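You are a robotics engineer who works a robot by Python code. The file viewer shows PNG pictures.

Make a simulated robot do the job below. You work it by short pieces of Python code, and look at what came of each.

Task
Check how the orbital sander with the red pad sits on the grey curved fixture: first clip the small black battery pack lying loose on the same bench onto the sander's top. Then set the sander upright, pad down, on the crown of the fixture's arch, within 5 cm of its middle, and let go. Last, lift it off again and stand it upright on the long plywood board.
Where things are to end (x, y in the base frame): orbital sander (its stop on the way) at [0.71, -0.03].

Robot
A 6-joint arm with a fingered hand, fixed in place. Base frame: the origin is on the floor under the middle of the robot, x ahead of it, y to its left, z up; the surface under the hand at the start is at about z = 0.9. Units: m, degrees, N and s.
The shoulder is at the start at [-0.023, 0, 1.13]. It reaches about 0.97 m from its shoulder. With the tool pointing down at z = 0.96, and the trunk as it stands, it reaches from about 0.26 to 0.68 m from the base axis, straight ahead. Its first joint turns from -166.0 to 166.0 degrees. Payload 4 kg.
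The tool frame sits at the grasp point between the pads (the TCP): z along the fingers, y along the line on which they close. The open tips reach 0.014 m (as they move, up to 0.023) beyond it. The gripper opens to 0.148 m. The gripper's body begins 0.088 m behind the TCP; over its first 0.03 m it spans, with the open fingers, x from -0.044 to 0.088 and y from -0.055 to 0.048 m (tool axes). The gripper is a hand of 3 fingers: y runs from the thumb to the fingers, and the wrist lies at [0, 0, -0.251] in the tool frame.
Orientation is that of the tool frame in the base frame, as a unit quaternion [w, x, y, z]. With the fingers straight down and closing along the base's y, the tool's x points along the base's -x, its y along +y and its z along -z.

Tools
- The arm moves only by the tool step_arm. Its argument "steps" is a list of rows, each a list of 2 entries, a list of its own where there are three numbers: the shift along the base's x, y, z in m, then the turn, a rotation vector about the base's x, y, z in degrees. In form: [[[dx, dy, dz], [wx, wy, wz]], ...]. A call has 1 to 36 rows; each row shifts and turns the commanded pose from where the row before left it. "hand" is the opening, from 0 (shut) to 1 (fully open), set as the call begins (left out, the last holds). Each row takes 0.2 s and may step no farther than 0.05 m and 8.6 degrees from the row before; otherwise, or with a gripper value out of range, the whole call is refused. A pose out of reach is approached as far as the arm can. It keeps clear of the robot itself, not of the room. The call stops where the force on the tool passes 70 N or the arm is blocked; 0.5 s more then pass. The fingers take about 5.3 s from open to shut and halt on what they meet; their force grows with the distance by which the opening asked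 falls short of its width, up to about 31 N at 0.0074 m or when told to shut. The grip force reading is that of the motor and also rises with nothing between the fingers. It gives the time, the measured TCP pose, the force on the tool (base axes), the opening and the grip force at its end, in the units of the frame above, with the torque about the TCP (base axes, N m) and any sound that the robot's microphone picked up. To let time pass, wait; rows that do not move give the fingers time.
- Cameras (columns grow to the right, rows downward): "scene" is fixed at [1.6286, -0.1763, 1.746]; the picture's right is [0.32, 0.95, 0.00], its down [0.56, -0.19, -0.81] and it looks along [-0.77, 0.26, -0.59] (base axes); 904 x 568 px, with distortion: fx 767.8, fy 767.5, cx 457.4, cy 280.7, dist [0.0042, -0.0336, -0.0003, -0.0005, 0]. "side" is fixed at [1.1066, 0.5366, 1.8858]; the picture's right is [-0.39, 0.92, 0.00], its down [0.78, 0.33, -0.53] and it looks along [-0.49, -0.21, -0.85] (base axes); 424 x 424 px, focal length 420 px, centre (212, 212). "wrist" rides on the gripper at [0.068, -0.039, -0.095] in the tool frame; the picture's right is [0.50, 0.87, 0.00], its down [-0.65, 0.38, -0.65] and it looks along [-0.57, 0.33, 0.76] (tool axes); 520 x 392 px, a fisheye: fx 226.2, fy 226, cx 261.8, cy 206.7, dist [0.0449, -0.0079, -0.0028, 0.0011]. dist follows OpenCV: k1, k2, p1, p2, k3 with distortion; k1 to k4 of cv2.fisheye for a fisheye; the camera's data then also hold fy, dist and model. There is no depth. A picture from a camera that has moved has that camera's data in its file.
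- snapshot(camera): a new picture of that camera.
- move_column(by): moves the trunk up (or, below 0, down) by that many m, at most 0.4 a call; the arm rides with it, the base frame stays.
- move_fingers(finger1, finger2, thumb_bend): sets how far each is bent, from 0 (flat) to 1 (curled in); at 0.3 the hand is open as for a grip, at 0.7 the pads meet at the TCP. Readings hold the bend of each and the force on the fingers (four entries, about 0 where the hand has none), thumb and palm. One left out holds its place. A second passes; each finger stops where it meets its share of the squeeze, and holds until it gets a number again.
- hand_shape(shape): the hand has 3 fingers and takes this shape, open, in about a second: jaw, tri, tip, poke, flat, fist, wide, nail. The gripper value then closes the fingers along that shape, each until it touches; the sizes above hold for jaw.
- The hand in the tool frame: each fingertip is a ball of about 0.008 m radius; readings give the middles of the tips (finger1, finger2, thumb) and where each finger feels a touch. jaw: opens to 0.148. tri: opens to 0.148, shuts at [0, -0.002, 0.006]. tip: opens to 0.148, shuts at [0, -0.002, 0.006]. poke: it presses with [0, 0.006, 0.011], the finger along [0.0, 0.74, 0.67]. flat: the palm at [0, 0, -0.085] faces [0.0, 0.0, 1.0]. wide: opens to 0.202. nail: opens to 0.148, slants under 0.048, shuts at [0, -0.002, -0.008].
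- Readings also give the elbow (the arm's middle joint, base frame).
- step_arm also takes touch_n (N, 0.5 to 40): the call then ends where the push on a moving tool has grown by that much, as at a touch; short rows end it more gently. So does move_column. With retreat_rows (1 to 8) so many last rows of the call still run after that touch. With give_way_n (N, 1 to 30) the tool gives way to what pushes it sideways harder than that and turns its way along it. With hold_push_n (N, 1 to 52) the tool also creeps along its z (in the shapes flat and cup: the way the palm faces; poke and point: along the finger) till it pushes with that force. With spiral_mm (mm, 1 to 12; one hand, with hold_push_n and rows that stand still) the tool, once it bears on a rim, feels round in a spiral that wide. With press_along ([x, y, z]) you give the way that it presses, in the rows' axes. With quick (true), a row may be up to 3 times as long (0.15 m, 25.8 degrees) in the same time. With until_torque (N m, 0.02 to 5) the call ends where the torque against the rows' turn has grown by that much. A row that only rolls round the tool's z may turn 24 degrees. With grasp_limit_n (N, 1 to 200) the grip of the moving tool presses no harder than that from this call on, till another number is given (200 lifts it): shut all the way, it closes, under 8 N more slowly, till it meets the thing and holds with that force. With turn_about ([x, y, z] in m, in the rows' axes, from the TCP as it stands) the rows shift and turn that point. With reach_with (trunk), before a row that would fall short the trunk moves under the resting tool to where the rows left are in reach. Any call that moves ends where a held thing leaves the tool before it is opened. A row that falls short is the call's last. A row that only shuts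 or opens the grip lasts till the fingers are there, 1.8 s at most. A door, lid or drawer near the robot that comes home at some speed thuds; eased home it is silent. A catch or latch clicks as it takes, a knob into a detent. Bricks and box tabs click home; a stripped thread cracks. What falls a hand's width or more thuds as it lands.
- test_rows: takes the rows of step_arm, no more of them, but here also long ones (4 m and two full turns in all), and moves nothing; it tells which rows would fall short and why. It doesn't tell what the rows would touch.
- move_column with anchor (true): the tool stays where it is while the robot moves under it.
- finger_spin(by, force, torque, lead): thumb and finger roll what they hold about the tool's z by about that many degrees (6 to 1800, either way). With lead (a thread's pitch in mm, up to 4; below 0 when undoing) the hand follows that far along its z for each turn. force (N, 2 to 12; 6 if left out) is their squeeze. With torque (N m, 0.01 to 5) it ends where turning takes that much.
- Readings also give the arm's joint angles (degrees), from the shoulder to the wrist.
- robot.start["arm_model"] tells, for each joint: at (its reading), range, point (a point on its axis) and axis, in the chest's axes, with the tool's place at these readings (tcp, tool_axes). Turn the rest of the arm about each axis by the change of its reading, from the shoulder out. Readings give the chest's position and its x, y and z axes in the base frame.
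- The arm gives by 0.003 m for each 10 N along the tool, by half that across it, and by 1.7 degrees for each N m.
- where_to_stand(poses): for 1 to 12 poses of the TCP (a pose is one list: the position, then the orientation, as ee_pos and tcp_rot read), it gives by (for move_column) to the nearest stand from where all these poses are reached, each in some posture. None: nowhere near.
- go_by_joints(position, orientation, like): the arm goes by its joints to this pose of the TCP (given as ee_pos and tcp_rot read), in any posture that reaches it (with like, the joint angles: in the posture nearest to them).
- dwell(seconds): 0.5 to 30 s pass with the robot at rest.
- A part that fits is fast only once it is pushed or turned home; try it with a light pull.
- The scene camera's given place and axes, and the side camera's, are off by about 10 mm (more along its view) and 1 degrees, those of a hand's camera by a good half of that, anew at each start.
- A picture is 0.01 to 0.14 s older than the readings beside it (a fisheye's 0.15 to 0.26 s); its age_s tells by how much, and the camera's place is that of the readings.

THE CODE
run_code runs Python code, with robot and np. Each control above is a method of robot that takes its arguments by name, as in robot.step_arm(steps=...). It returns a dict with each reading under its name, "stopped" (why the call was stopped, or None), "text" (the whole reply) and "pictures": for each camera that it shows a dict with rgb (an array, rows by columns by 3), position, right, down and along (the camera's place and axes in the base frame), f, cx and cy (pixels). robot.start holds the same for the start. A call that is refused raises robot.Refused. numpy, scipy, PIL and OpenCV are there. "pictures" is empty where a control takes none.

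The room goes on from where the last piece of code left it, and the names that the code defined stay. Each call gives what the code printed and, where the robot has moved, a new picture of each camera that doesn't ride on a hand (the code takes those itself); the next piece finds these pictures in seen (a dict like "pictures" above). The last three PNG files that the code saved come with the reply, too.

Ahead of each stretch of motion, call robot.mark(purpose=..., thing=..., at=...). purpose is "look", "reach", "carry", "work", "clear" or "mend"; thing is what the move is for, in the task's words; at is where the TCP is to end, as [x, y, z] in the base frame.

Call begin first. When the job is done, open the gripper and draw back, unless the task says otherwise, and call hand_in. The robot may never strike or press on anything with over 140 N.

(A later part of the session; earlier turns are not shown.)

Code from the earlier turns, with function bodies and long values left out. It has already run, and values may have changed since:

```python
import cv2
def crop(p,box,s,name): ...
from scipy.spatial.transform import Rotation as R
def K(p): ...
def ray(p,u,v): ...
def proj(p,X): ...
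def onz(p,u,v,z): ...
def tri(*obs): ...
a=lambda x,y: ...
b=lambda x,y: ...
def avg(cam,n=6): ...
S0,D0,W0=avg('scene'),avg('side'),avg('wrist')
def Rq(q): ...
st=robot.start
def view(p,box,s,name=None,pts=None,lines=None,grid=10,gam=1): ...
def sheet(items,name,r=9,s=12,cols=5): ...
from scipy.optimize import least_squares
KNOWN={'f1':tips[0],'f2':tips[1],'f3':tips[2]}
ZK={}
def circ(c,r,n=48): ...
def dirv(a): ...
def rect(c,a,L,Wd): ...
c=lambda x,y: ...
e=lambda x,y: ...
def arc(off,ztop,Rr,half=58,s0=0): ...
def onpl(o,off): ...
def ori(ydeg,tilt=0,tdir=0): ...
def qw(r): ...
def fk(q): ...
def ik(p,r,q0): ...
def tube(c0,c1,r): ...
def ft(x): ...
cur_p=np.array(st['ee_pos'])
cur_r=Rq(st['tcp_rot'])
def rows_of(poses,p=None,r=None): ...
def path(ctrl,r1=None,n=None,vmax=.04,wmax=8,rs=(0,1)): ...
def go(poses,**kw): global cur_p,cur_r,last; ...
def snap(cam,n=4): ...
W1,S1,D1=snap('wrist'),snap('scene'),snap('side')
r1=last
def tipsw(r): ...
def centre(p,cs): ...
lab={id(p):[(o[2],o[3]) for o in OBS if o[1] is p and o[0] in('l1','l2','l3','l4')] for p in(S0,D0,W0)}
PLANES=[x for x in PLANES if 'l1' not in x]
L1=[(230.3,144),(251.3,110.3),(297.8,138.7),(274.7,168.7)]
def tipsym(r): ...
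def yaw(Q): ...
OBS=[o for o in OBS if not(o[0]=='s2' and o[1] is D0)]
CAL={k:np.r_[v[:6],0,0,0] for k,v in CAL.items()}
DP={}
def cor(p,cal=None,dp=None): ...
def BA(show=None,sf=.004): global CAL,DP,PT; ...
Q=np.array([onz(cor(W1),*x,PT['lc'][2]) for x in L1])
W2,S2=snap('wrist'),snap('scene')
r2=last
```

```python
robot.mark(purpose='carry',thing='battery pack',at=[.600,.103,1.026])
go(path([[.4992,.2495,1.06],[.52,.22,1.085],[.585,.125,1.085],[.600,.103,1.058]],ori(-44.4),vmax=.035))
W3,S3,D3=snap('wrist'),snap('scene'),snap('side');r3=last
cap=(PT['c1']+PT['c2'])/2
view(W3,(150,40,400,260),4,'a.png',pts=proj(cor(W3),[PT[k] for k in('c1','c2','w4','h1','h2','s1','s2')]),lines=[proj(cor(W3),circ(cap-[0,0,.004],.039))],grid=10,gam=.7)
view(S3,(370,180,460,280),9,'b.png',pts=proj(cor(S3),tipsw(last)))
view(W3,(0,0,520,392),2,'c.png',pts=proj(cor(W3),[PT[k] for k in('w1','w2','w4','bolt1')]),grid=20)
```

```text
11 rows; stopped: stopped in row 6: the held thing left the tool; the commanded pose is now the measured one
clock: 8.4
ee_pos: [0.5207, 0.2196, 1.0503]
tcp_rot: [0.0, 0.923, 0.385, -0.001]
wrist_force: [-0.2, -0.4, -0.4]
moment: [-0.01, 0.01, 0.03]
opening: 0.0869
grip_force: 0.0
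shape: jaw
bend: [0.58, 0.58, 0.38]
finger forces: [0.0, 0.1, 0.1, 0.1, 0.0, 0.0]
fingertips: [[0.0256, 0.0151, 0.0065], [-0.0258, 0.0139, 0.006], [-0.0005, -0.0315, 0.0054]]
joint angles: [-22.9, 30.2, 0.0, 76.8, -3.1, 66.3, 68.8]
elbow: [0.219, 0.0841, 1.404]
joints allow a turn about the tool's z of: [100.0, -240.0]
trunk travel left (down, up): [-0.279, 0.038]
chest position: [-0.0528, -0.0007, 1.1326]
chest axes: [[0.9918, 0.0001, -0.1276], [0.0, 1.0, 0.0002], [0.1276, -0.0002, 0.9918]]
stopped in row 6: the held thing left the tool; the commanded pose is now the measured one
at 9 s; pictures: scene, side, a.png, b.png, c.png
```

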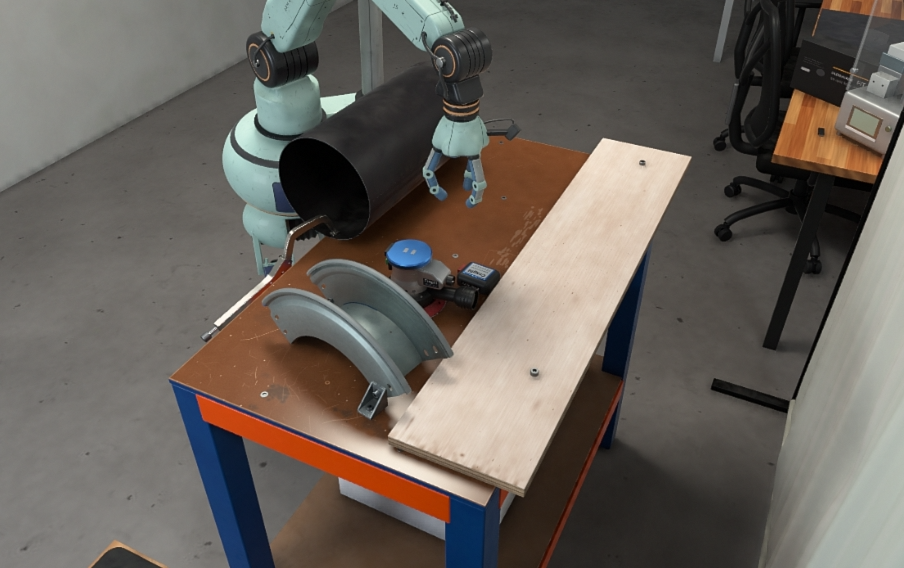

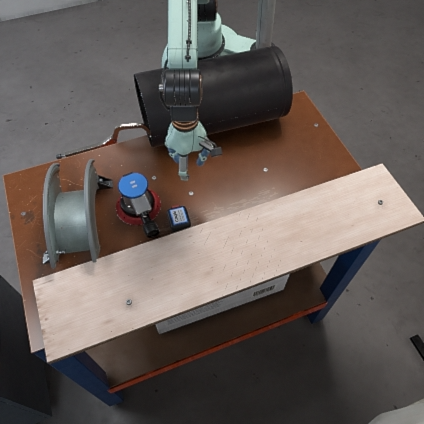

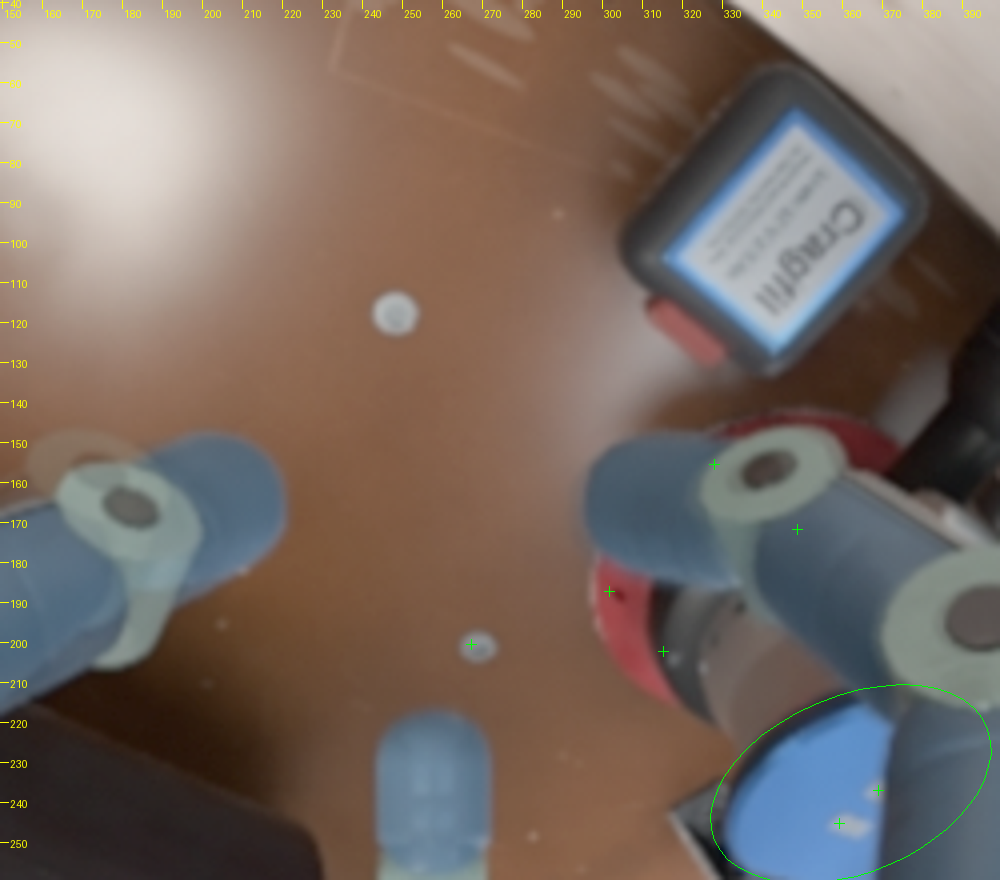

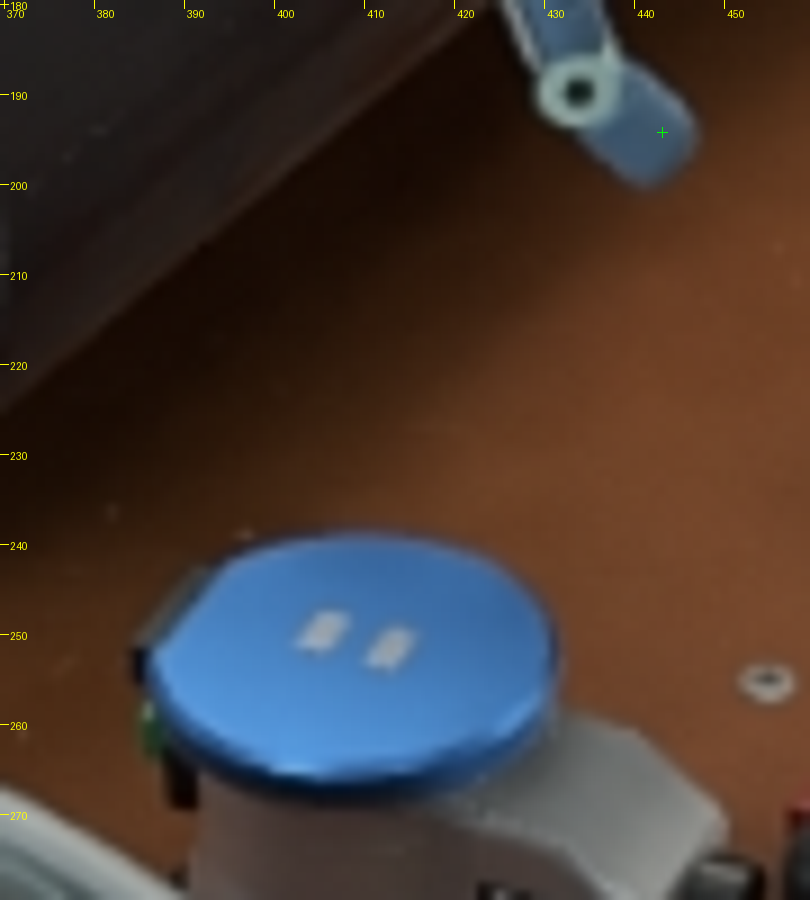

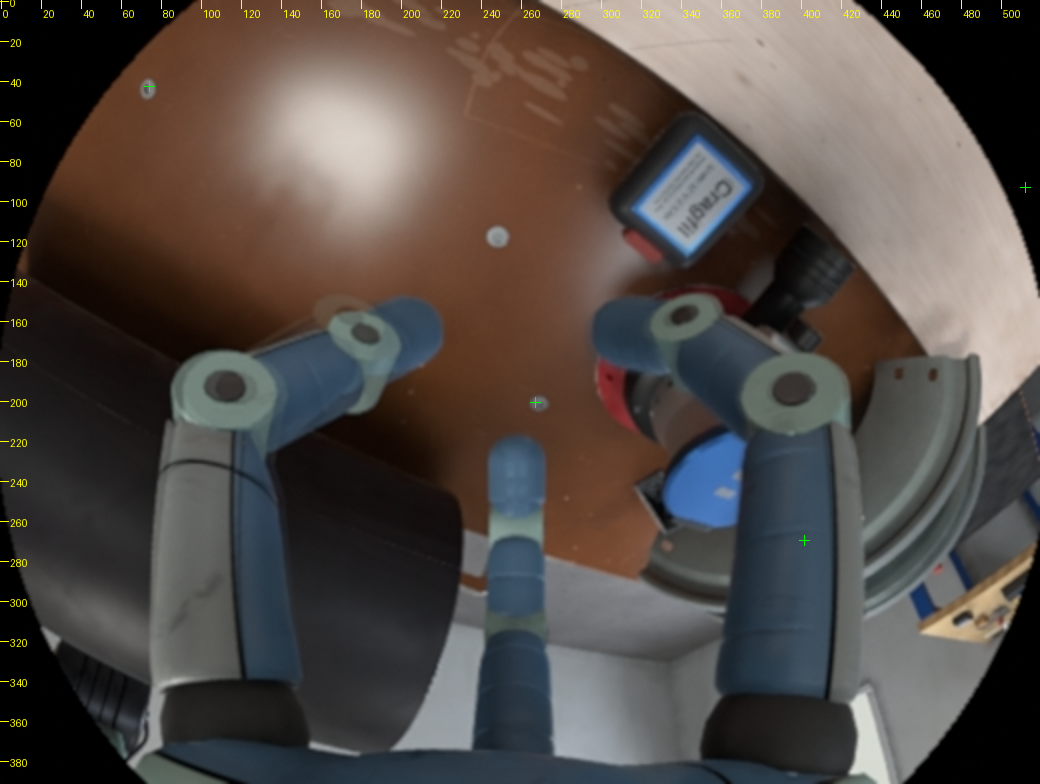

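```python
W3,S3,D3=snap('wrist'),snap('scene'),snap('side')
view(W3,(290,45,440,185),7,'a.png',gam=.6)
view(S3,(380,230,515,325),8,'b.png',gam=.7)
view(D3,(105,165,215,250),9,'c.png',gam=.7)
print(robot.snapshot(camera='wrist')['text'])
```

```text
taken
at 9 s; pictures: a.png, b.png, c.png
```

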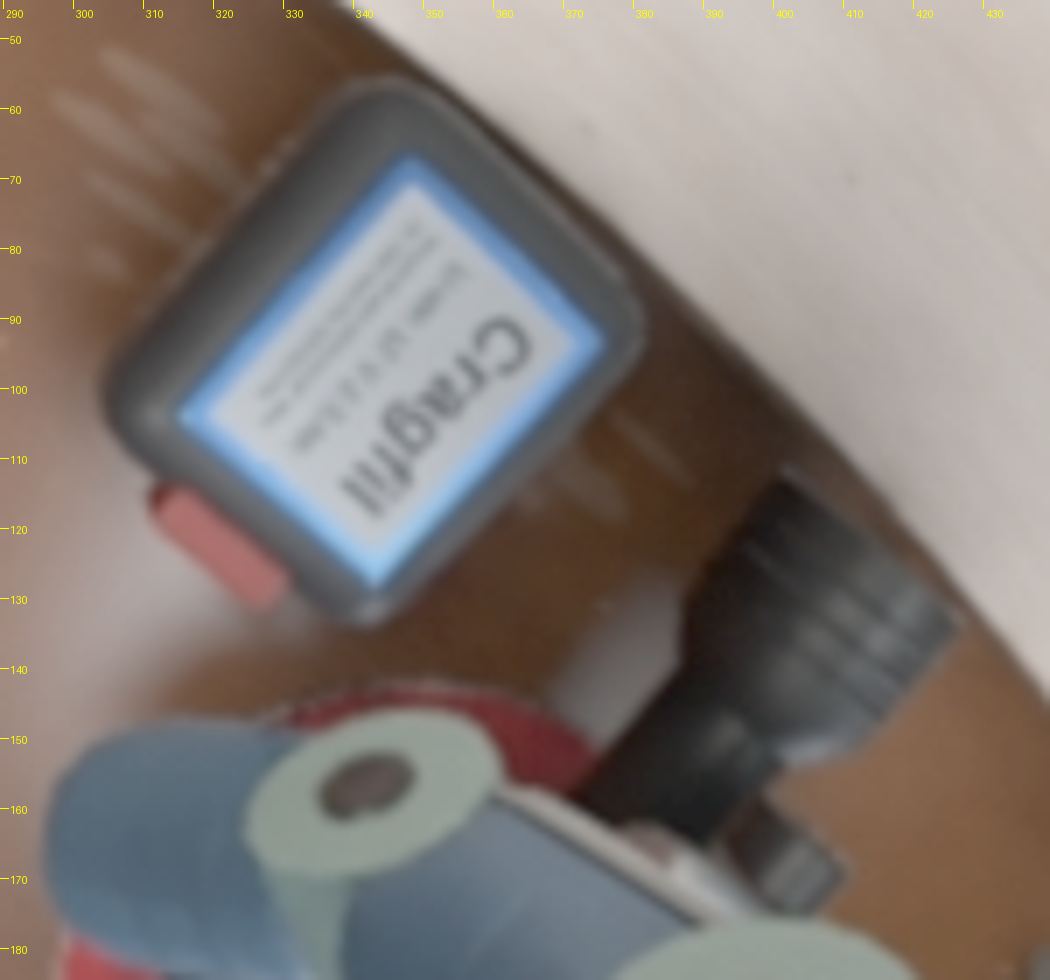

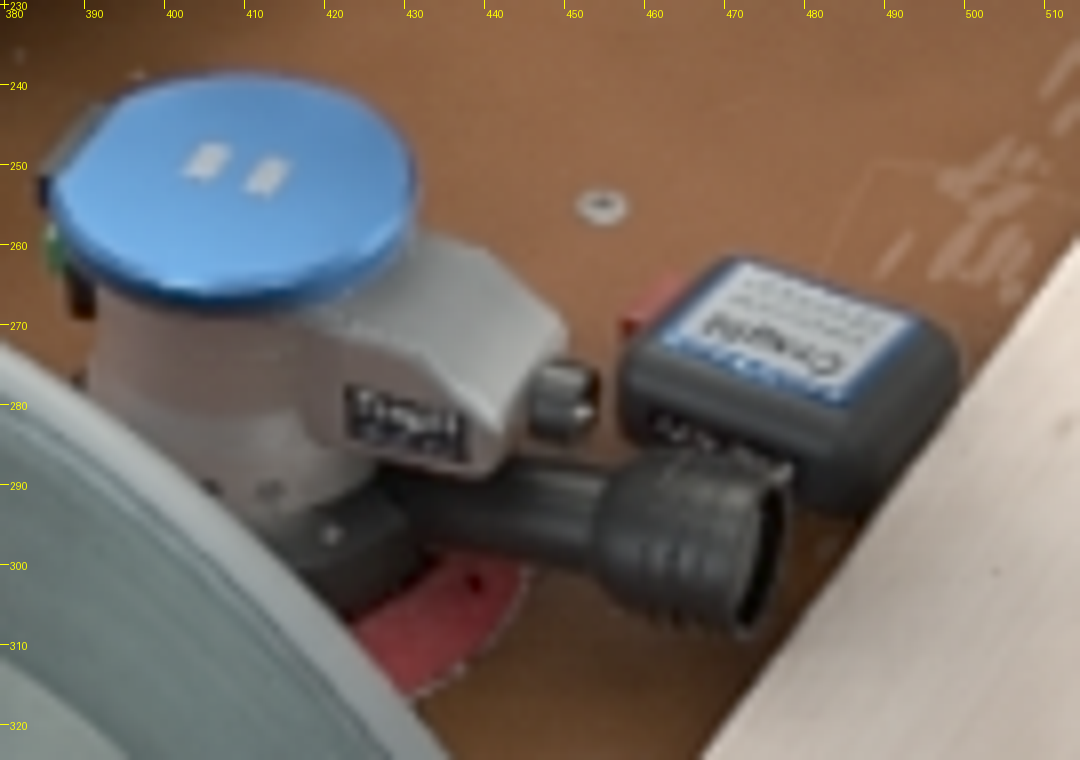

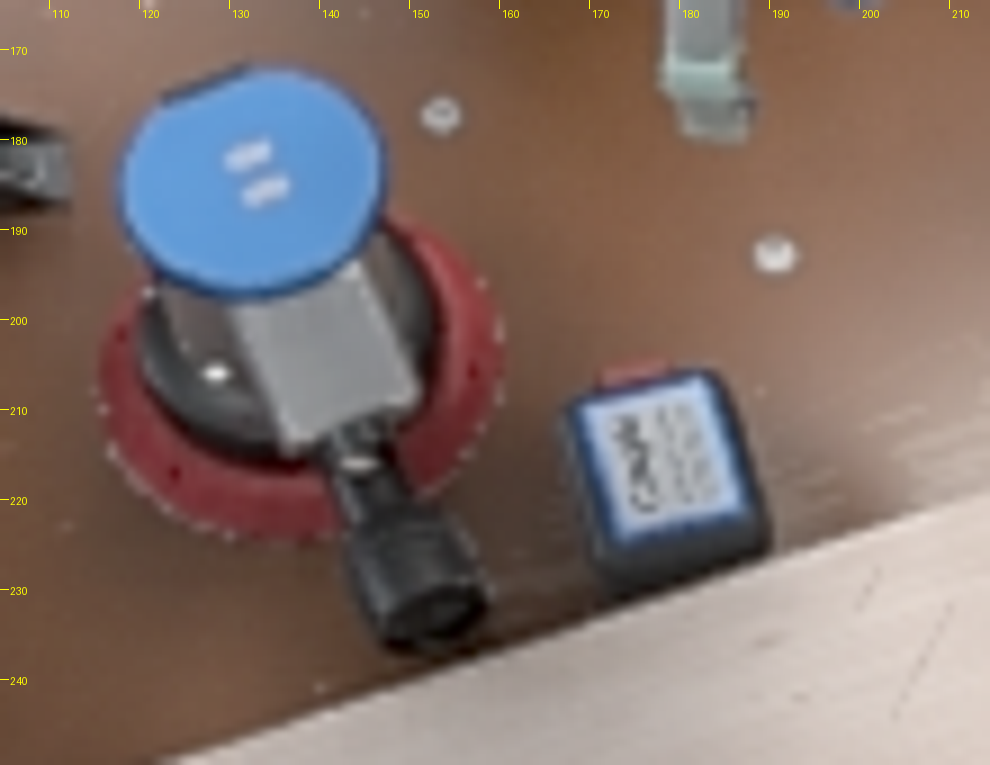

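```python
L3=[(348.6,70.3),(371.5,93.2),(343.1,124.8),(318.6,103.5)]
OBS+=[('w1',W3,73,43.5,.5),('w4',W3,268.8,201.1,.4),('w5',W3,248.3,117.7,.4),('w5',S3,454.8,255.4,.3),('w5',D3,190.6,192.8,.3),
('lc3',W3,*centre(W3,L3),.4),('lc3',S3,*centre(S3,[(494,269.7),(484.5,278.7),(462.3,271.3),(472,262)]),.5),('lc3',D3,*centre(D3,[(187,220.5),(173.8,224),(169.7,209.7),(182.3,206.5)]),.4),
('c1b',W3,361.7,245.8,.5),('c1b',S3,405.3,249.6,.3),('c1b',D3,132.1,181.7,.3),('c2b',S3,412.9,251.5,.3),('c2b',D3,134.0,185.6,.3)]
PLANES[0].append('w5');PLANES+=[['lc','lc3'],['c1','c1b','c2b']]
BA(show=['lc','lc3','c1b','c2b','w5','w1','c1','c2'])
Q=np.array([onz(cor(W3),*x,PT['lc3'][2]) for x in L3]);print(yaw(Q))
noz=tri((cor(S3),474,298.8),(cor(D3),152.6,232.8),(cor(W3),414,121.5));print(noz)
cap=(PT['c1b']+PT['c2b'])/2;print(cap,np.degrees(np.arctan2(*(noz[0]-cap)[1::-1])))
# finger 2 joints (tool radius, z) from the scene pictures
for p,r,js in[(S1,r1,[(435.3,188.5),(436.7,204.2)]),(S2,r2,[(439.4,226),(443.5,240.1)]),(S3,r3,[(433.7,189.6)])]:
    Rt=Rq(r['tcp_rot']);u=Rt.apply([-.866,.5,0]);n=Rt.apply([.5,.866,0])
    for j in js:
        o,d=ray(cor(p),*j);X=o+d*((np.array(r['ee_pos'])+.008*n-o)@n)/(d@n)-r['ee_pos'];print(r['bend'][1],round(X@u,4),round(-X[2],4))
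```

```text
cost 33.3615333082368
scene [ 0.0038 -0.007  -0.0082] [-1.5011  0.6068  0.2433] [-0.0009 -0.0002 -0.0022]
side [-0.0049  0.0023 -0.0062] [-0.0636  0.4075 -0.5207] [-0.0013 -0.0003 -0.0019]
wrist [0.0016 0.0008 0.0046] [-0.1167 -0.0061 -0.3249] [-0.003   0.0019 -0.0026]
dp [-0.0005 -0.0004  0.0006] [-0.0146 -0.0716  0.114 ]
dp [-0.0003  0.0006 -0.0007] [-0.0389  0.0525 -0.936 ]
dp [ 0.0009 -0.0001  0.0001] [0.0359 0.017  0.1494]
c1 [0.5972 0.096  1.0025] [0.0013 0.001  0.001 ] 
c1b [0.5975 0.0952 1.0024] [0.0011 0.001  0.0009] 
c2 [0.6071 0.1064 1.0023] [0.0013 0.001  0.0011] 
c2b [0.6069 0.1059 1.0024] [0.0013 0.001  0.001 ] 
lc [0.5011 0.2487 0.9311] [0.0007 0.0007 0.0011] 
lc3 [0.6051 0.2266 0.9317] [0.001  0.0009 0.0011] 
w1 [0.3381 0.3833 0.8985] [0.001  0.0008 0.0011] 
w5 [0.5047 0.2164 0.8988] [0.0009 0.0007 0.0011] 
(np.float64(-139.23409726582892), np.float64(-140.06652531346634), np.float64(0.04269403431084217), np.float64(0.03341828678558788))
(array([0.6809, 0.1909, 0.9336]), [np.float64(0.0006900735042503308), np.float64(0.0006921316719494465), np.float64(0.0013419746499749227)])
[0.6022 0.1005 1.0024] 48.93307248640434
0.46 0.0649 -0.0464
0.46 0.0627 -0.0131
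0.54 0.0588 -0.0426
0.54 0.0515 -0.0102
0.58 0.0463 -0.0096
at 9 s; pictures: none, as the robot has not moved
```

```python
bat=PT['lc3'].copy();gy=-49.6
gp=bat+.026*dirv(gy);gp[2]=.922
robot.mark(purpose='mend',thing='battery pack',at=gp.tolist())
r=robot.move_fingers(finger1=.63,finger2=.63,thumb_bend=.385);print(r['text'])
go(path([[gp[0],gp[1],1.05],[gp[0],gp[1],.98]],ori(gy),vmax=.03),grasp_limit_n=14)
W4,S4,D4=snap('wrist'),snap('scene'),snap('side');r4=last
view(W4,(100,40,440,330),3,'a.png',pts=proj(cor(W4),[PT[k] for k in('lc3','w5','w4','c1b','c2b')]+list(tipsw(last))+list(tipsw(last)-[0,0,.042])),grid=20,gam=.6)
view(S4,(400,190,530,320),7,'b.png',pts=proj(cor(S4),tipsw(last)),gam=.7)
view(W4,(180,70,290,180),8,'c.png',gam=.7)
```

```text
clock: 9.6
ee_pos: [0.5207, 0.2196, 1.0503]
tcp_rot: [0.0, 0.923, 0.385, -0.001]
wrist_force: [-0.3, 0.2, 0.0]
mean force: [-0.22, -0.21, -0.05]
moment: [0.01, 0.03, -0.01]
opening: 0.0647
grip_force: 0.0
shape: fingers
bend: [0.63, 0.63, 0.41]
finger forces: [0.0, 0.0, 0.1, 0.1, 0.0, 0.1]
fingertips: [[0.0189, 0.0114, 0.0062], [-0.0188, 0.0099, 0.0068], [0.0004, -0.0672, 0.0052]]
joint angles: [-23.0, 30.3, 0.0, 76.7, -3.2, 66.4, 68.8]
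elbow: [0.219, 0.0841, 1.404]
trunk travel left (down, up): [-0.279, 0.038]
chest position: [-0.0528, -0.0005, 1.1326]
chest axes: [[0.9918, 0.0, -0.1276], [0.0, 1.0, 0.0], [0.1276, 0.0, 0.9918]]
7 rows; stopped: None
clock: 11.5
ee_pos: [0.6211, 0.205, 0.9797]
tcp_rot: [0.001, 0.939, 0.344, -0.001]
wrist_force: [0.0, -0.3, 0.4]
moment: [0.0, 0.03, 0.02]
opening: 0.0671
grip_force: 0.0
shape: fingers
bend: [0.63, 0.63, 0.39]
finger forces: [0.0, 0.1, 0.0, 0.1, 0.1, 0.1]
fingertips: [[0.0189, 0.0114, 0.0062], [-0.0188, 0.0099, 0.0068], [-0.0004, -0.0703, 0.0055]]
joint angles: [-18.2, 50.6, 0.0, 50.1, -2.5, 72.4, 68.6]
elbow: [0.2996, 0.0992, 1.2977]
joints allow a turn about the tool's z of: [100.0, -240.0]
trunk travel left (down, up): [-0.279, 0.038]
chest position: [-0.0528, -0.0005, 1.1326]
chest axes: [[0.9918, 0.0, -0.1276], [0.0, 1.0, 0.0], [0.1276, 0.0, 0.9918]]
at 11 s; pictures: scene, side, a.png, b.png, c.png
```

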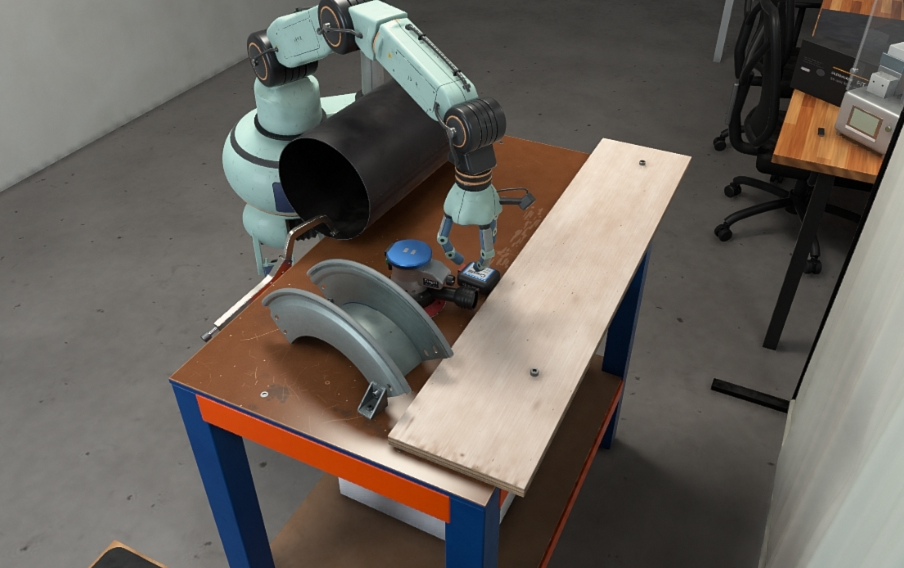

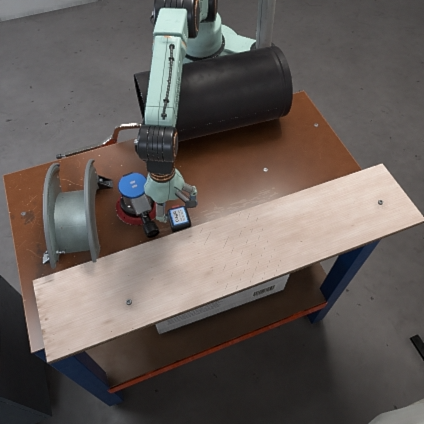

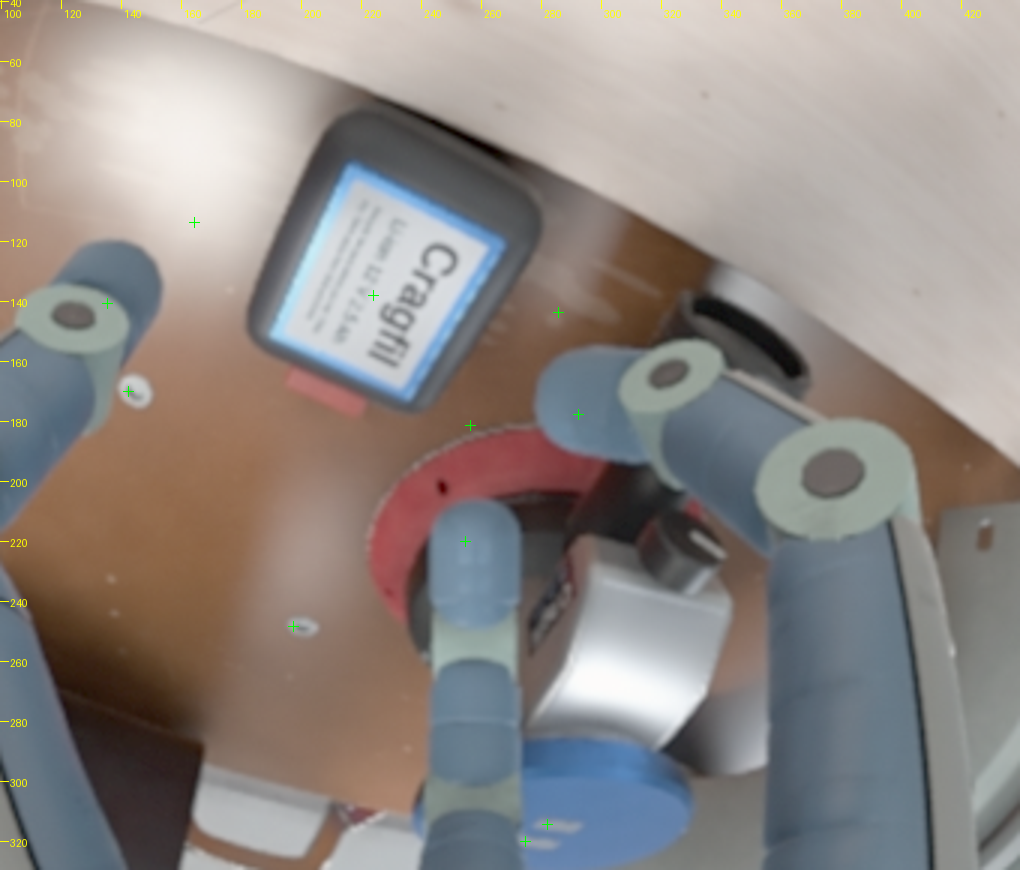

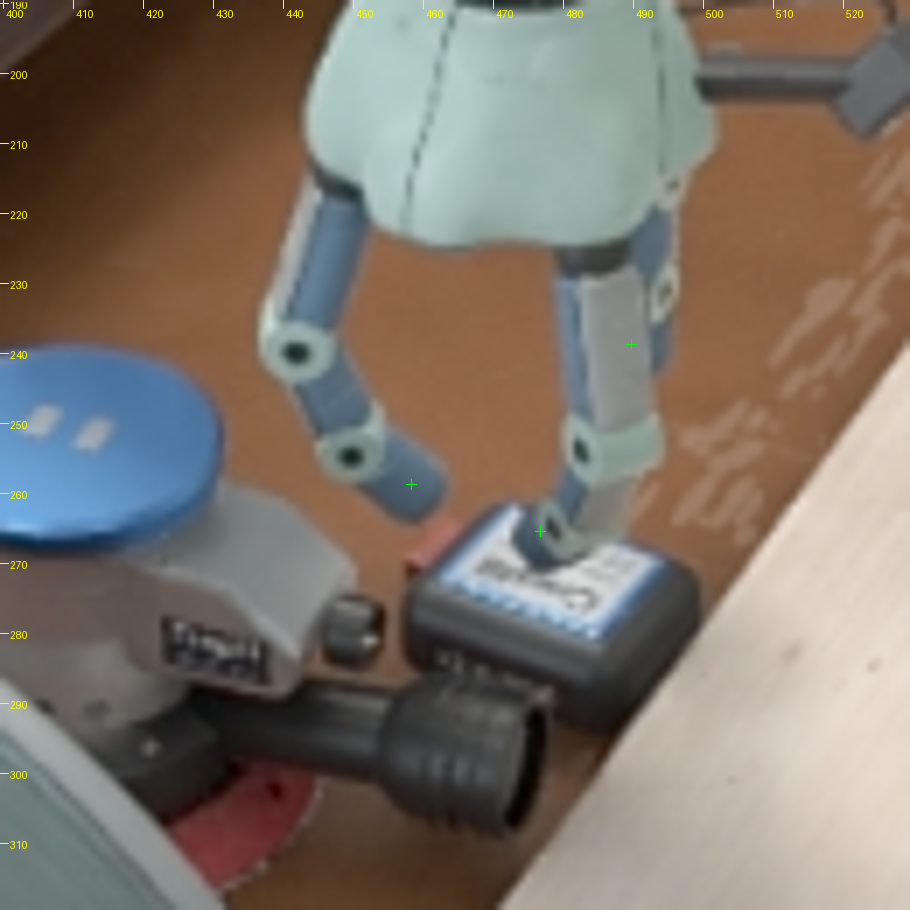

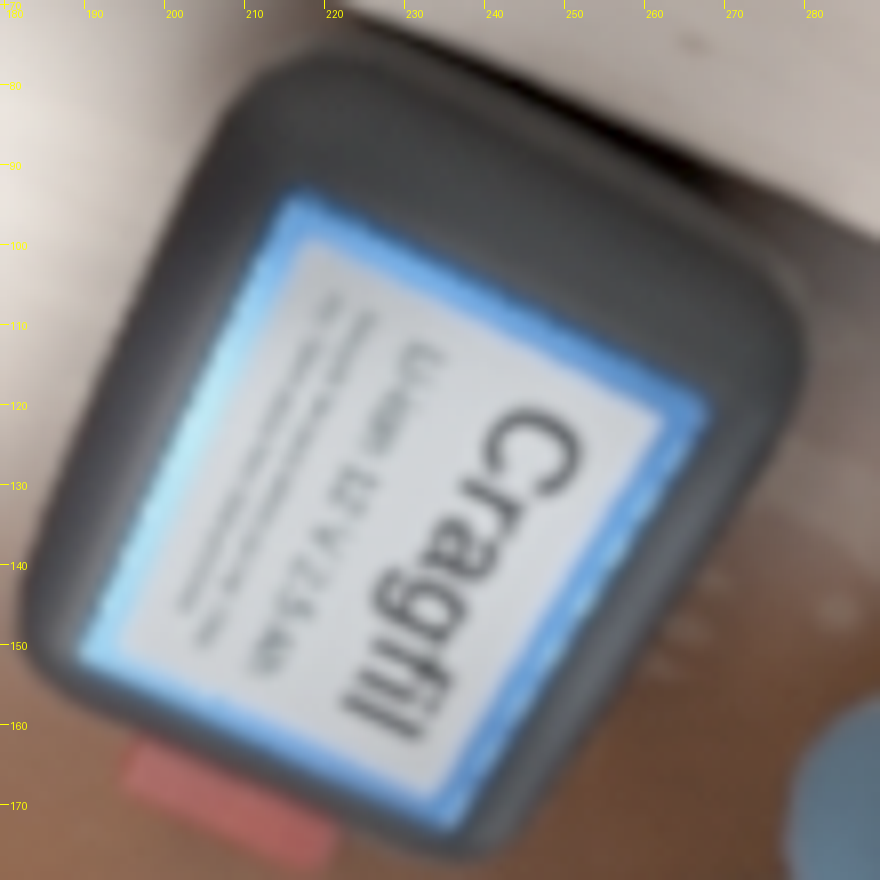

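```python
L4=[(217.7,98.6),(262.7,121.5),(232.6,168.8),(193.6,150.2)]
OBS+=[('lc3',W4,*centre(W4,L4),.4),('w5',W4,144.5,169.8,.5),('w4',W4,200.3,248.4,.5),('c2b',W4,285.3,314.6,.6)]
BA(show=['lc','lc3','c1b','c2b'])
Q=np.array([onz(cor(W4),*x,PT['lc3'][2]) for x in L4]);print(yaw(Q))
bat=PT['lc3'].copy();cap=(PT['c1b']+PT['c2b'])/2
def bf(X): X=np.atleast_2d(X); return np.c_[(X-bat)@dirv(gy+90),(X-bat)@dirv(gy),X[:,2]]
print('tcp',bf(r4['ee_pos']),bf(cur_p));print(bf(tipsw(r4)))
print('tips seen',bf(tri((cor(W4),296.5,173.3),(cor(S4),487,265.7))[0]),bf(tri((cor(W4),258,221),(cor(S4),459,259.6))[0]))
print('joint1',bf(tri((cor(W4),322.3,163.7),(cor(S4),495.5,261.5))[0]))
print('nozzle side',bf(onz(cor(W4),327,136,.935)),bf(onz(cor(W3),401,111,.932)),'handle corner',bf(tri((cor(W4),294,226),(cor(S4),450,270.5))[0]))
def rbox(c,a,L,Wd,H,rr):
    g=np.random.default_rng(0).normal(size=(3000,3));g/=np.linalg.norm(g,axis=1)[:,None]
    X=np.sign(g)*(np.array([L,Wd,H])/2-rr)+rr*g
    return np.array(c)+R.from_euler('z',a,degrees=True).apply(X)
def hull(p,X): h=cv2.convexHull(proj(p,X).astype(np.float32))[:,0]; return np.r_[h,h[:1]]
B=rbox(bat-[0,0,.0165],gy+90,.064,.05,.032,.008)
view(W4,(170,60,300,190),7,'a.png',lines=[hull(cor(W4),B)],gam=.7)
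```

```text
cost 38.4733227880167
scene [ 0.0047 -0.0072 -0.01  ] [-1.527   0.575   0.2158] [-0.0011 -0.0004 -0.0018]
side [-0.0045  0.0026 -0.0072] [-0.0676  0.3868 -0.5485] [-0.0015  0.0001 -0.002 ]
wrist [0.0014 0.0008 0.0048] [-0.1483 -0.0012 -0.3049] [-0.004   0.0033 -0.0012]
dp [-0.0006  0.0003  0.0002] [ 0.0228 -0.2336  0.0802]
dp [-0.0003 -0.0007  0.0005] [-0.0364  0.0236  0.0561]
dp [ 0.      0.0006 -0.0007] [-0.0384  0.1206 -0.9673]
dp [ 0.0011 -0.0001  0.    ] [0.0295 0.0494 0.1194]
c1b [0.598  0.0952 1.0023] [0.001  0.0009 0.0009] 
c2b [0.6076 0.1057 1.0027] [0.001  0.0009 0.0009] 
lc [0.5012 0.2487 0.9309] [0.0007 0.0007 0.0011] 
lc3 [0.6052 0.2272 0.9315] [0.0009 0.0008 0.0011] 
(np.float64(-140.50494908127877), np.float64(-140.0416171658695), np.float64(0.041837743268013775), np.float64(0.03167039244041417))
tcp [[-0.0023  0.0272  0.9797]] [[-0.0005  0.0264  0.98  ]]
[[ 0.0166  0.0386  0.9735]
 [-0.0211  0.037   0.973 ]
 [-0.0025 -0.0431  0.9741]]
tips seen [[0.0283 0.0338 0.9786]] [[-0.02    0.0378  0.9728]]
joint1 [[0.0439 0.0334 0.9925]]
nozzle side [[0.036  0.0567 0.935 ]] [[0.0317 0.0552 0.932 ]] handle corner [[-0.0207  0.0654  0.9651]]
at 11 s; pictures: a.png
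```

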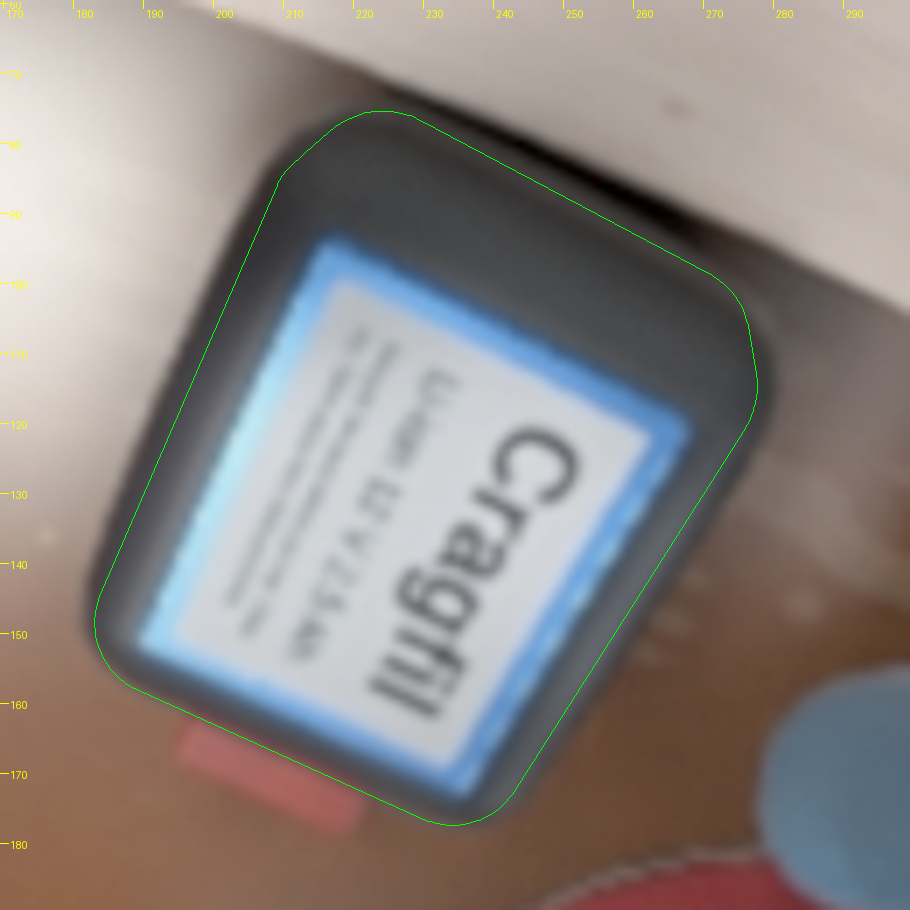

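```python
gp=cur_p+.0018*dirv(gy+90)-.0008*dirv(gy);gp[2]=.9232
robot.mark(purpose='mend',thing='battery pack',at=gp.tolist())
go(path([[gp[0],gp[1],.975],gp],ori(-50),vmax=.02),touch_n=4)
if not last['stopped']:
    last=robot.move_fingers(finger1=.645,finger2=.645,thumb_bend=.50);print(last['text'])
W5,S5=snap('wrist'),snap('scene');r5=last
view(W5,(60,40,440,330),3,'a.png',pts=proj(cor(W5),[PT[k] for k in('lc3','w5','w4')]+list(tipsw(last))),grid=20,gam=.6)
view(S5,(400,200,530,330),7,'b.png',gam=.7)
```

```text
4 rows; stopped: None
clock: 14.2
ee_pos: [0.6229, 0.2085, 0.9226]
tcp_rot: [0.001, 0.94, 0.341, -0.001]
wrist_force: [0.0, -0.3, 0.4]
moment: [0.01, 0.03, 0.01]
opening: 0.0671
grip_force: 0.0
shape: fingers
bend: [0.63, 0.63, 0.39]
finger forces: [0.1, 0.3, 0.0, 0.0, 0.1, 0.0]
fingertips: [[0.0177, 0.0111, 0.0058], [-0.0182, 0.0109, 0.0063], [-0.0004, -0.0703, 0.0055]]
joint angles: [-18.2, 54.3, 0.0, 52.2, -2.6, 66.6, 69.3]
elbow: [0.3089, 0.1018, 1.2776]
joints allow a turn about the tool's z of: [100.0, -240.0]
trunk travel left (down, up): [-0.279, 0.038]
chest position: [-0.0528, -0.0005, 1.1326]
chest axes: [[0.9918, 0.0, -0.1276], [0.0, 1.0, 0.0], [0.1276, 0.0, 0.9918]]
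clock: 15.4
ee_pos: [0.6234, 0.2084, 0.9231]
tcp_rot: [0.002, 0.94, 0.341, -0.002]
wrist_force: [-0.5, -1.0, 0.2]
mean force: [-0.4, 0.18, 0.57]
moment: [-0.07, 0.0, -0.01]
opening: 0.0536
grip_force: 14.2
shape: fingers
bend: [0.63, 0.63, 0.46]
finger forces: [6.9, 6.9, 0.0, 0.1, 14.3, 0.0]
fingertips: [[0.0171, 0.0118, 0.0072], [-0.0171, 0.0127, 0.0066], [0.0003, -0.0543, 0.0073]]
touch: [[0.0176, 0.0071, 0.0063], [-0.0171, 0.0068, 0.0071], [0.0001, -0.049, 0.0073]]
joint angles: [-18.2, 54.4, 0.0, 51.9, -2.7, 66.8, 69.3]
elbow: [0.3091, 0.1034, 1.2758]
trunk travel left (down, up): [-0.279, 0.038]
chest position: [-0.0529, -0.0005, 1.1326]
chest axes: [[0.9918, 0.0, -0.1276], [0.0, 1.0, 0.0], [0.1276, 0.0, 0.9918]]
at 15 s; pictures: scene, side, a.png, b.png
```

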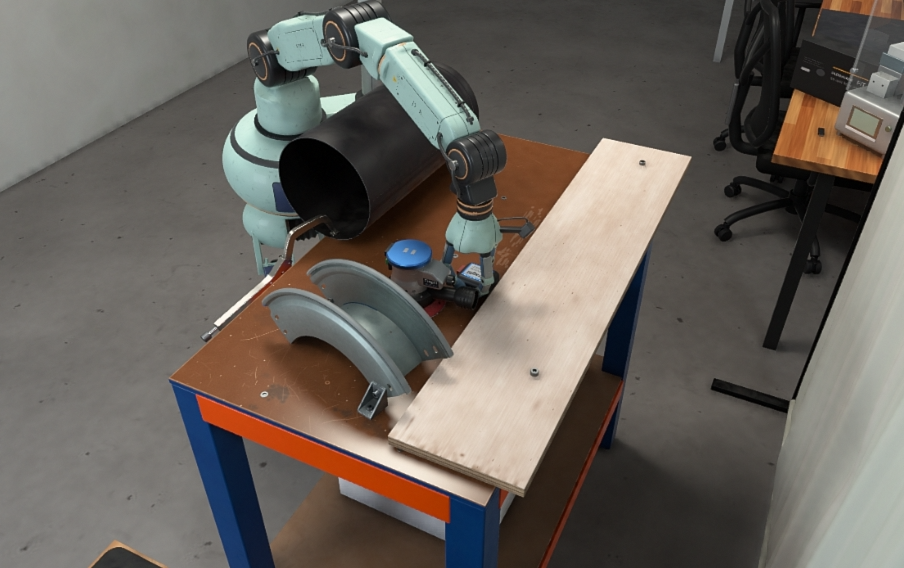

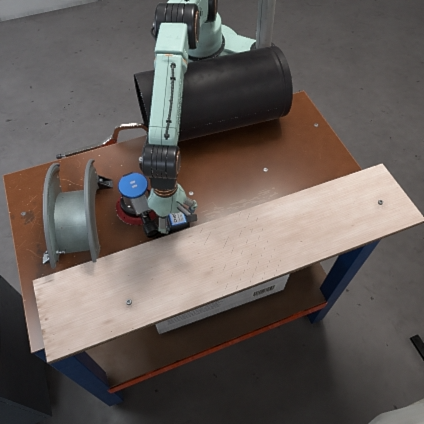

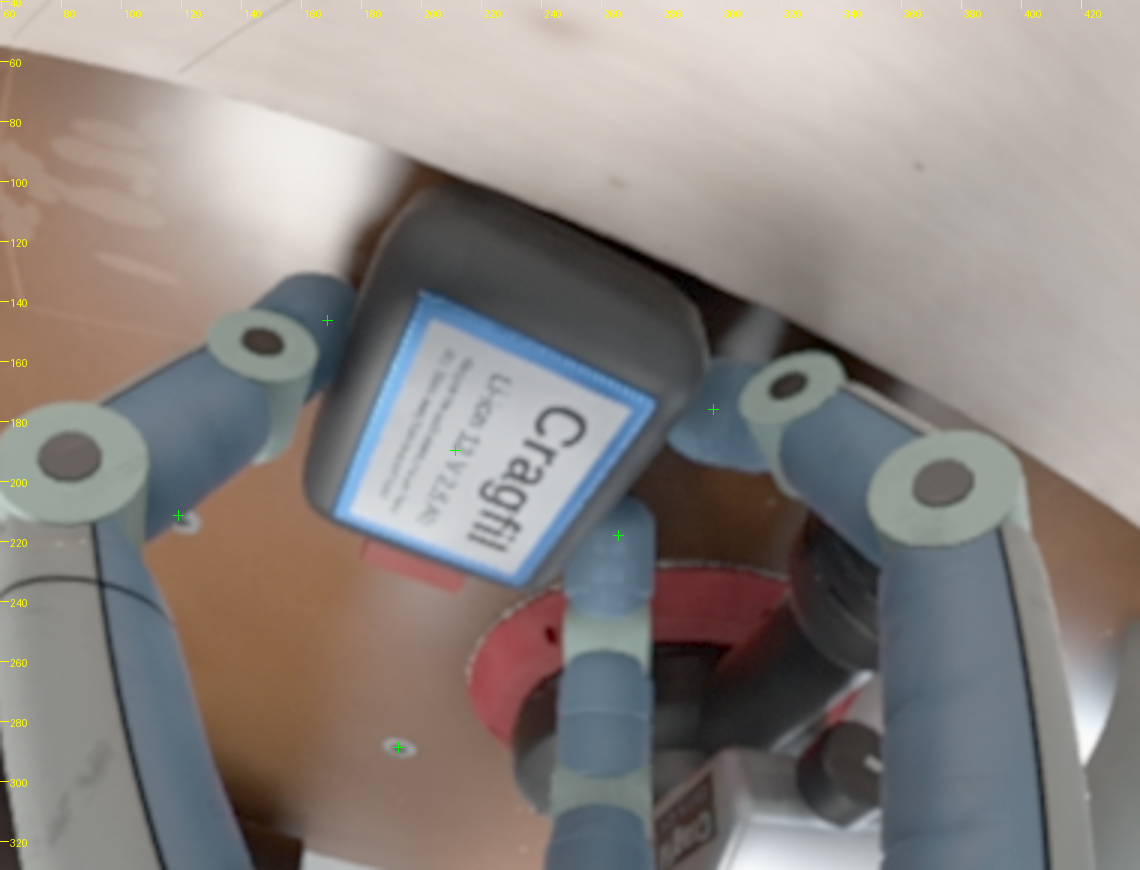

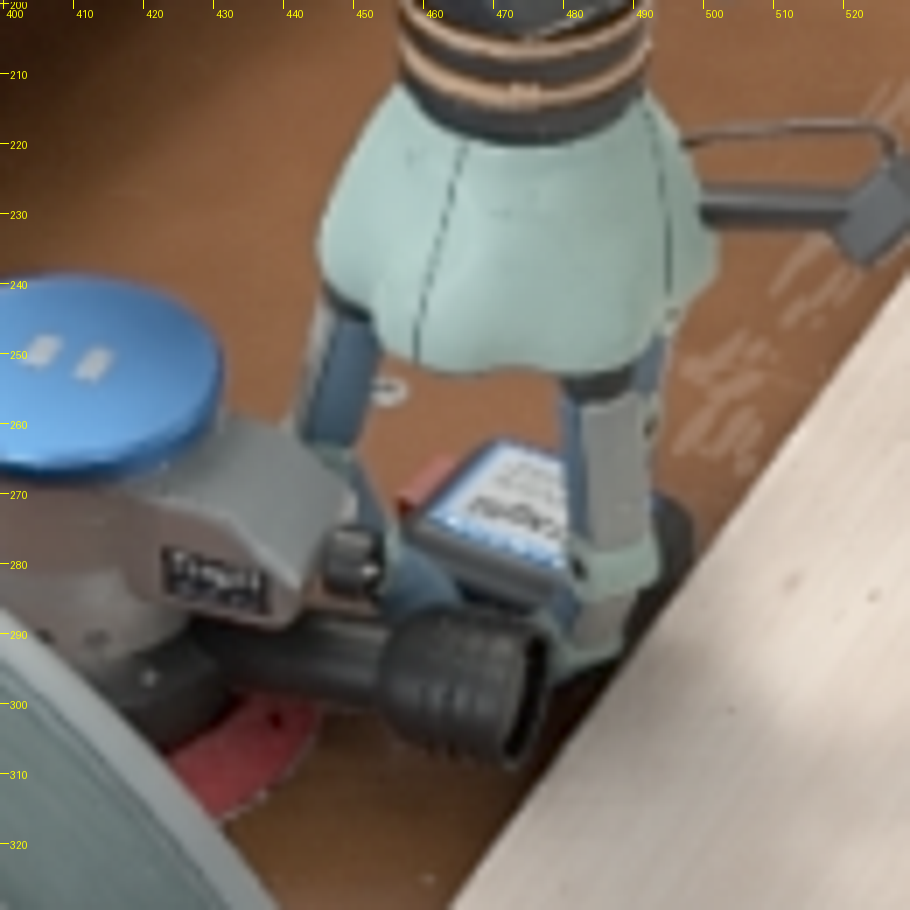

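```python
def labpose(p,r,L,zt=None):
    pc=cor(p);Rt=Rq(r['tcp_rot']);t=np.array(r['ee_pos'])
    M=np.array([[.021,-.016,0],[.021,.016,0],[-.021,.016,0],[-.021,-.016,0]])
    f=lambda x:np.r_[(proj(pc,t+Rt.apply(x[:3]+R.from_rotvec(x[3:]).apply(M)))-L).ravel()/.5,x[3:5]/.05,0 if zt is None else (x[2]-zt)/.0005]
    s=least_squares(f,[0,-.02,-.009,0,0,0]);return s.x[:3],np.degrees(s.x[3:]),s.cost
print(labpose(W5,r5,[(203.5,145.5),(270,176),(228.5,230.3),(176.5,209.7)],-.0085))
tp=cap+.021*dirv(48.9);tp[2]=1.052
ps=path([[cur_p[0],cur_p[1],1.02],[cur_p[0]-.005,cur_p[1],1.07],[.605,.18,1.075],[tp[0]-.004,tp[1]+.01,1.075],tp],ori(48.9),vmax=.03,wmax=8.4,rs=(.36,1))
print(robot.test_rows(steps=rows_of(ps))['text'])
for p_,r_ in ps: print(p_.round(3),(p_+r_.apply([0,-.021,.024])).round(3))
```

```text
(array([-0.0033, -0.0221, -0.0078]), array([1.8879, 1.0896, 0.6054]), np.float64(8.417501340703648))
every row is in reach
fingertips at the last pose, as now bent (base frame): [[0.612, 0.136, 1.045], [0.638, 0.114, 1.045], [0.582, 0.075, 1.045]]
[0.623 0.209 0.927] [0.609 0.225 0.903]
[0.623 0.209 0.935] [0.609 0.225 0.911]
[0.623 0.209 0.946] [0.609 0.225 0.922]
[0.622 0.208 0.958] [0.609 0.225 0.934]
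[0.622 0.208 0.969] [0.609 0.224 0.945]
[0.622 0.208 0.981] [0.608 0.224 0.957]
[0.621 0.207 0.992] [0.608 0.223 0.968]
[0.621 0.206 1.003] [0.607 0.222 0.979]
[0.62  0.205 1.015] [0.604 0.219 0.991]
[0.619 0.203 1.026] [0.601 0.214 1.002]
[0.618 0.199 1.037] [0.598 0.208 1.013]
[0.616 0.195 1.047] [0.596 0.2   1.023]
[0.615 0.188 1.056] [0.594 0.191 1.032]
[0.613 0.178 1.063] [0.592 0.178 1.039]
[0.612 0.168 1.067] [0.591 0.165 1.043]
[0.612 0.156 1.068] [0.592 0.15  1.044]
[0.612 0.145 1.068] [0.593 0.136 1.044]
[0.613 0.134 1.065] [0.596 0.122 1.041]
[0.615 0.124 1.06 ] [0.599 0.11  1.036]
[0.616 0.118 1.055] [0.601 0.103 1.031]
[0.617 0.116 1.052] [0.603 0.1   1.028]
at 15 s; pictures: scene, side
```

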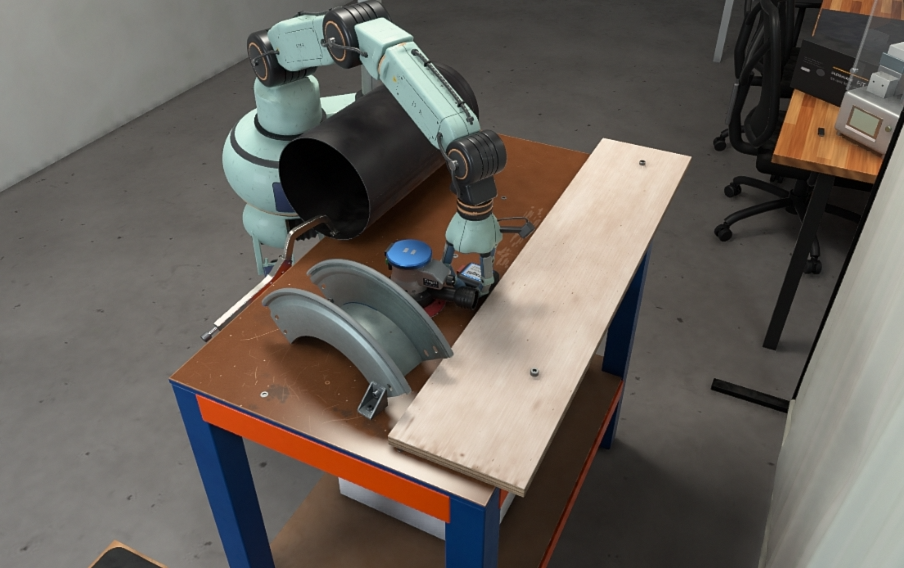

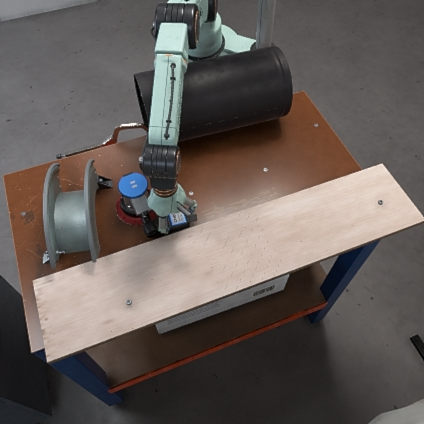

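```python
tp=cap-ori(48.9).apply([-.002,-.0215,0]);tp[2]=1.046
robot.mark(purpose='carry',thing='battery pack',at=[tp[0],tp[1],1.026])
go(path([[cur_p[0],cur_p[1],1.02],[cur_p[0]-.005,cur_p[1]+.003,1.07],[.605,.18,1.075],[tp[0]-.004,tp[1]+.01,1.07],tp],ori(48.9),vmax=.03,wmax=8.4,rs=(.36,1)))
W6,S6,D6=snap('wrist'),snap('scene'),snap('side');r6=last
view(W6,(130,60,330,260),5,'a.png',pts=proj(cor(W6),[PT[k] for k in('c1b','c2b','w5','w4')]),lines=[proj(cor(W6),circ(cap-[0,0,.004],.039)),proj(cor(W6),circ(cap-[0,0,.010],.039))],grid=10,gam=.7)
view(S6,(370,190,460,285),10,'b.png',pts=proj(cor(S6),tipsw(last)),gam=.7)
view(W6,(0,0,520,392),2,'c.png',pts=proj(cor(W6),[PT[k] for k in('w1','w2','w4','w5','bolt1')]),grid=20,gam=.7)
```

```text
21 rows; stopped: None
clock: 19.9
ee_pos: [0.6172, 0.1183, 1.0461]
tcp_rot: [-0.002, 0.353, 0.936, 0.001]
wrist_force: [-0.3, -0.1, -1.5]
moment: [0.02, 0.01, 0.0]
opening: 0.0536
grip_force: 13.7
shape: fingers
bend: [0.63, 0.63, 0.46]
finger forces: [7.2, 6.8, 0.1, 0.0, 14.0, 0.0]
fingertips: [[0.0163, 0.012, 0.0076], [-0.0171, 0.0127, 0.0066], [0.0003, -0.0543, 0.0073]]
touch: [[0.0162, 0.0073, 0.0062], [-0.0174, 0.007, 0.0067], [-0.0001, -0.0491, 0.0064]]
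joint angles: [-10.8, 41.5, 0.0, 56.1, -1.2, 75.2, -37.6]
elbow: [0.2791, 0.0501, 1.348]
joints allow a turn about the tool's z of: [210.0, -130.0]
trunk travel left (down, up): [-0.279, 0.038]
chest position: [-0.0527, -0.0004, 1.1326]
chest axes: [[0.9918, 0.0, -0.1277], [0.0, 1.0, -0.0001], [0.1277, 0.0001, 0.9918]]
at 20 s; pictures: scene, side, a.png, b.png, c.png
```

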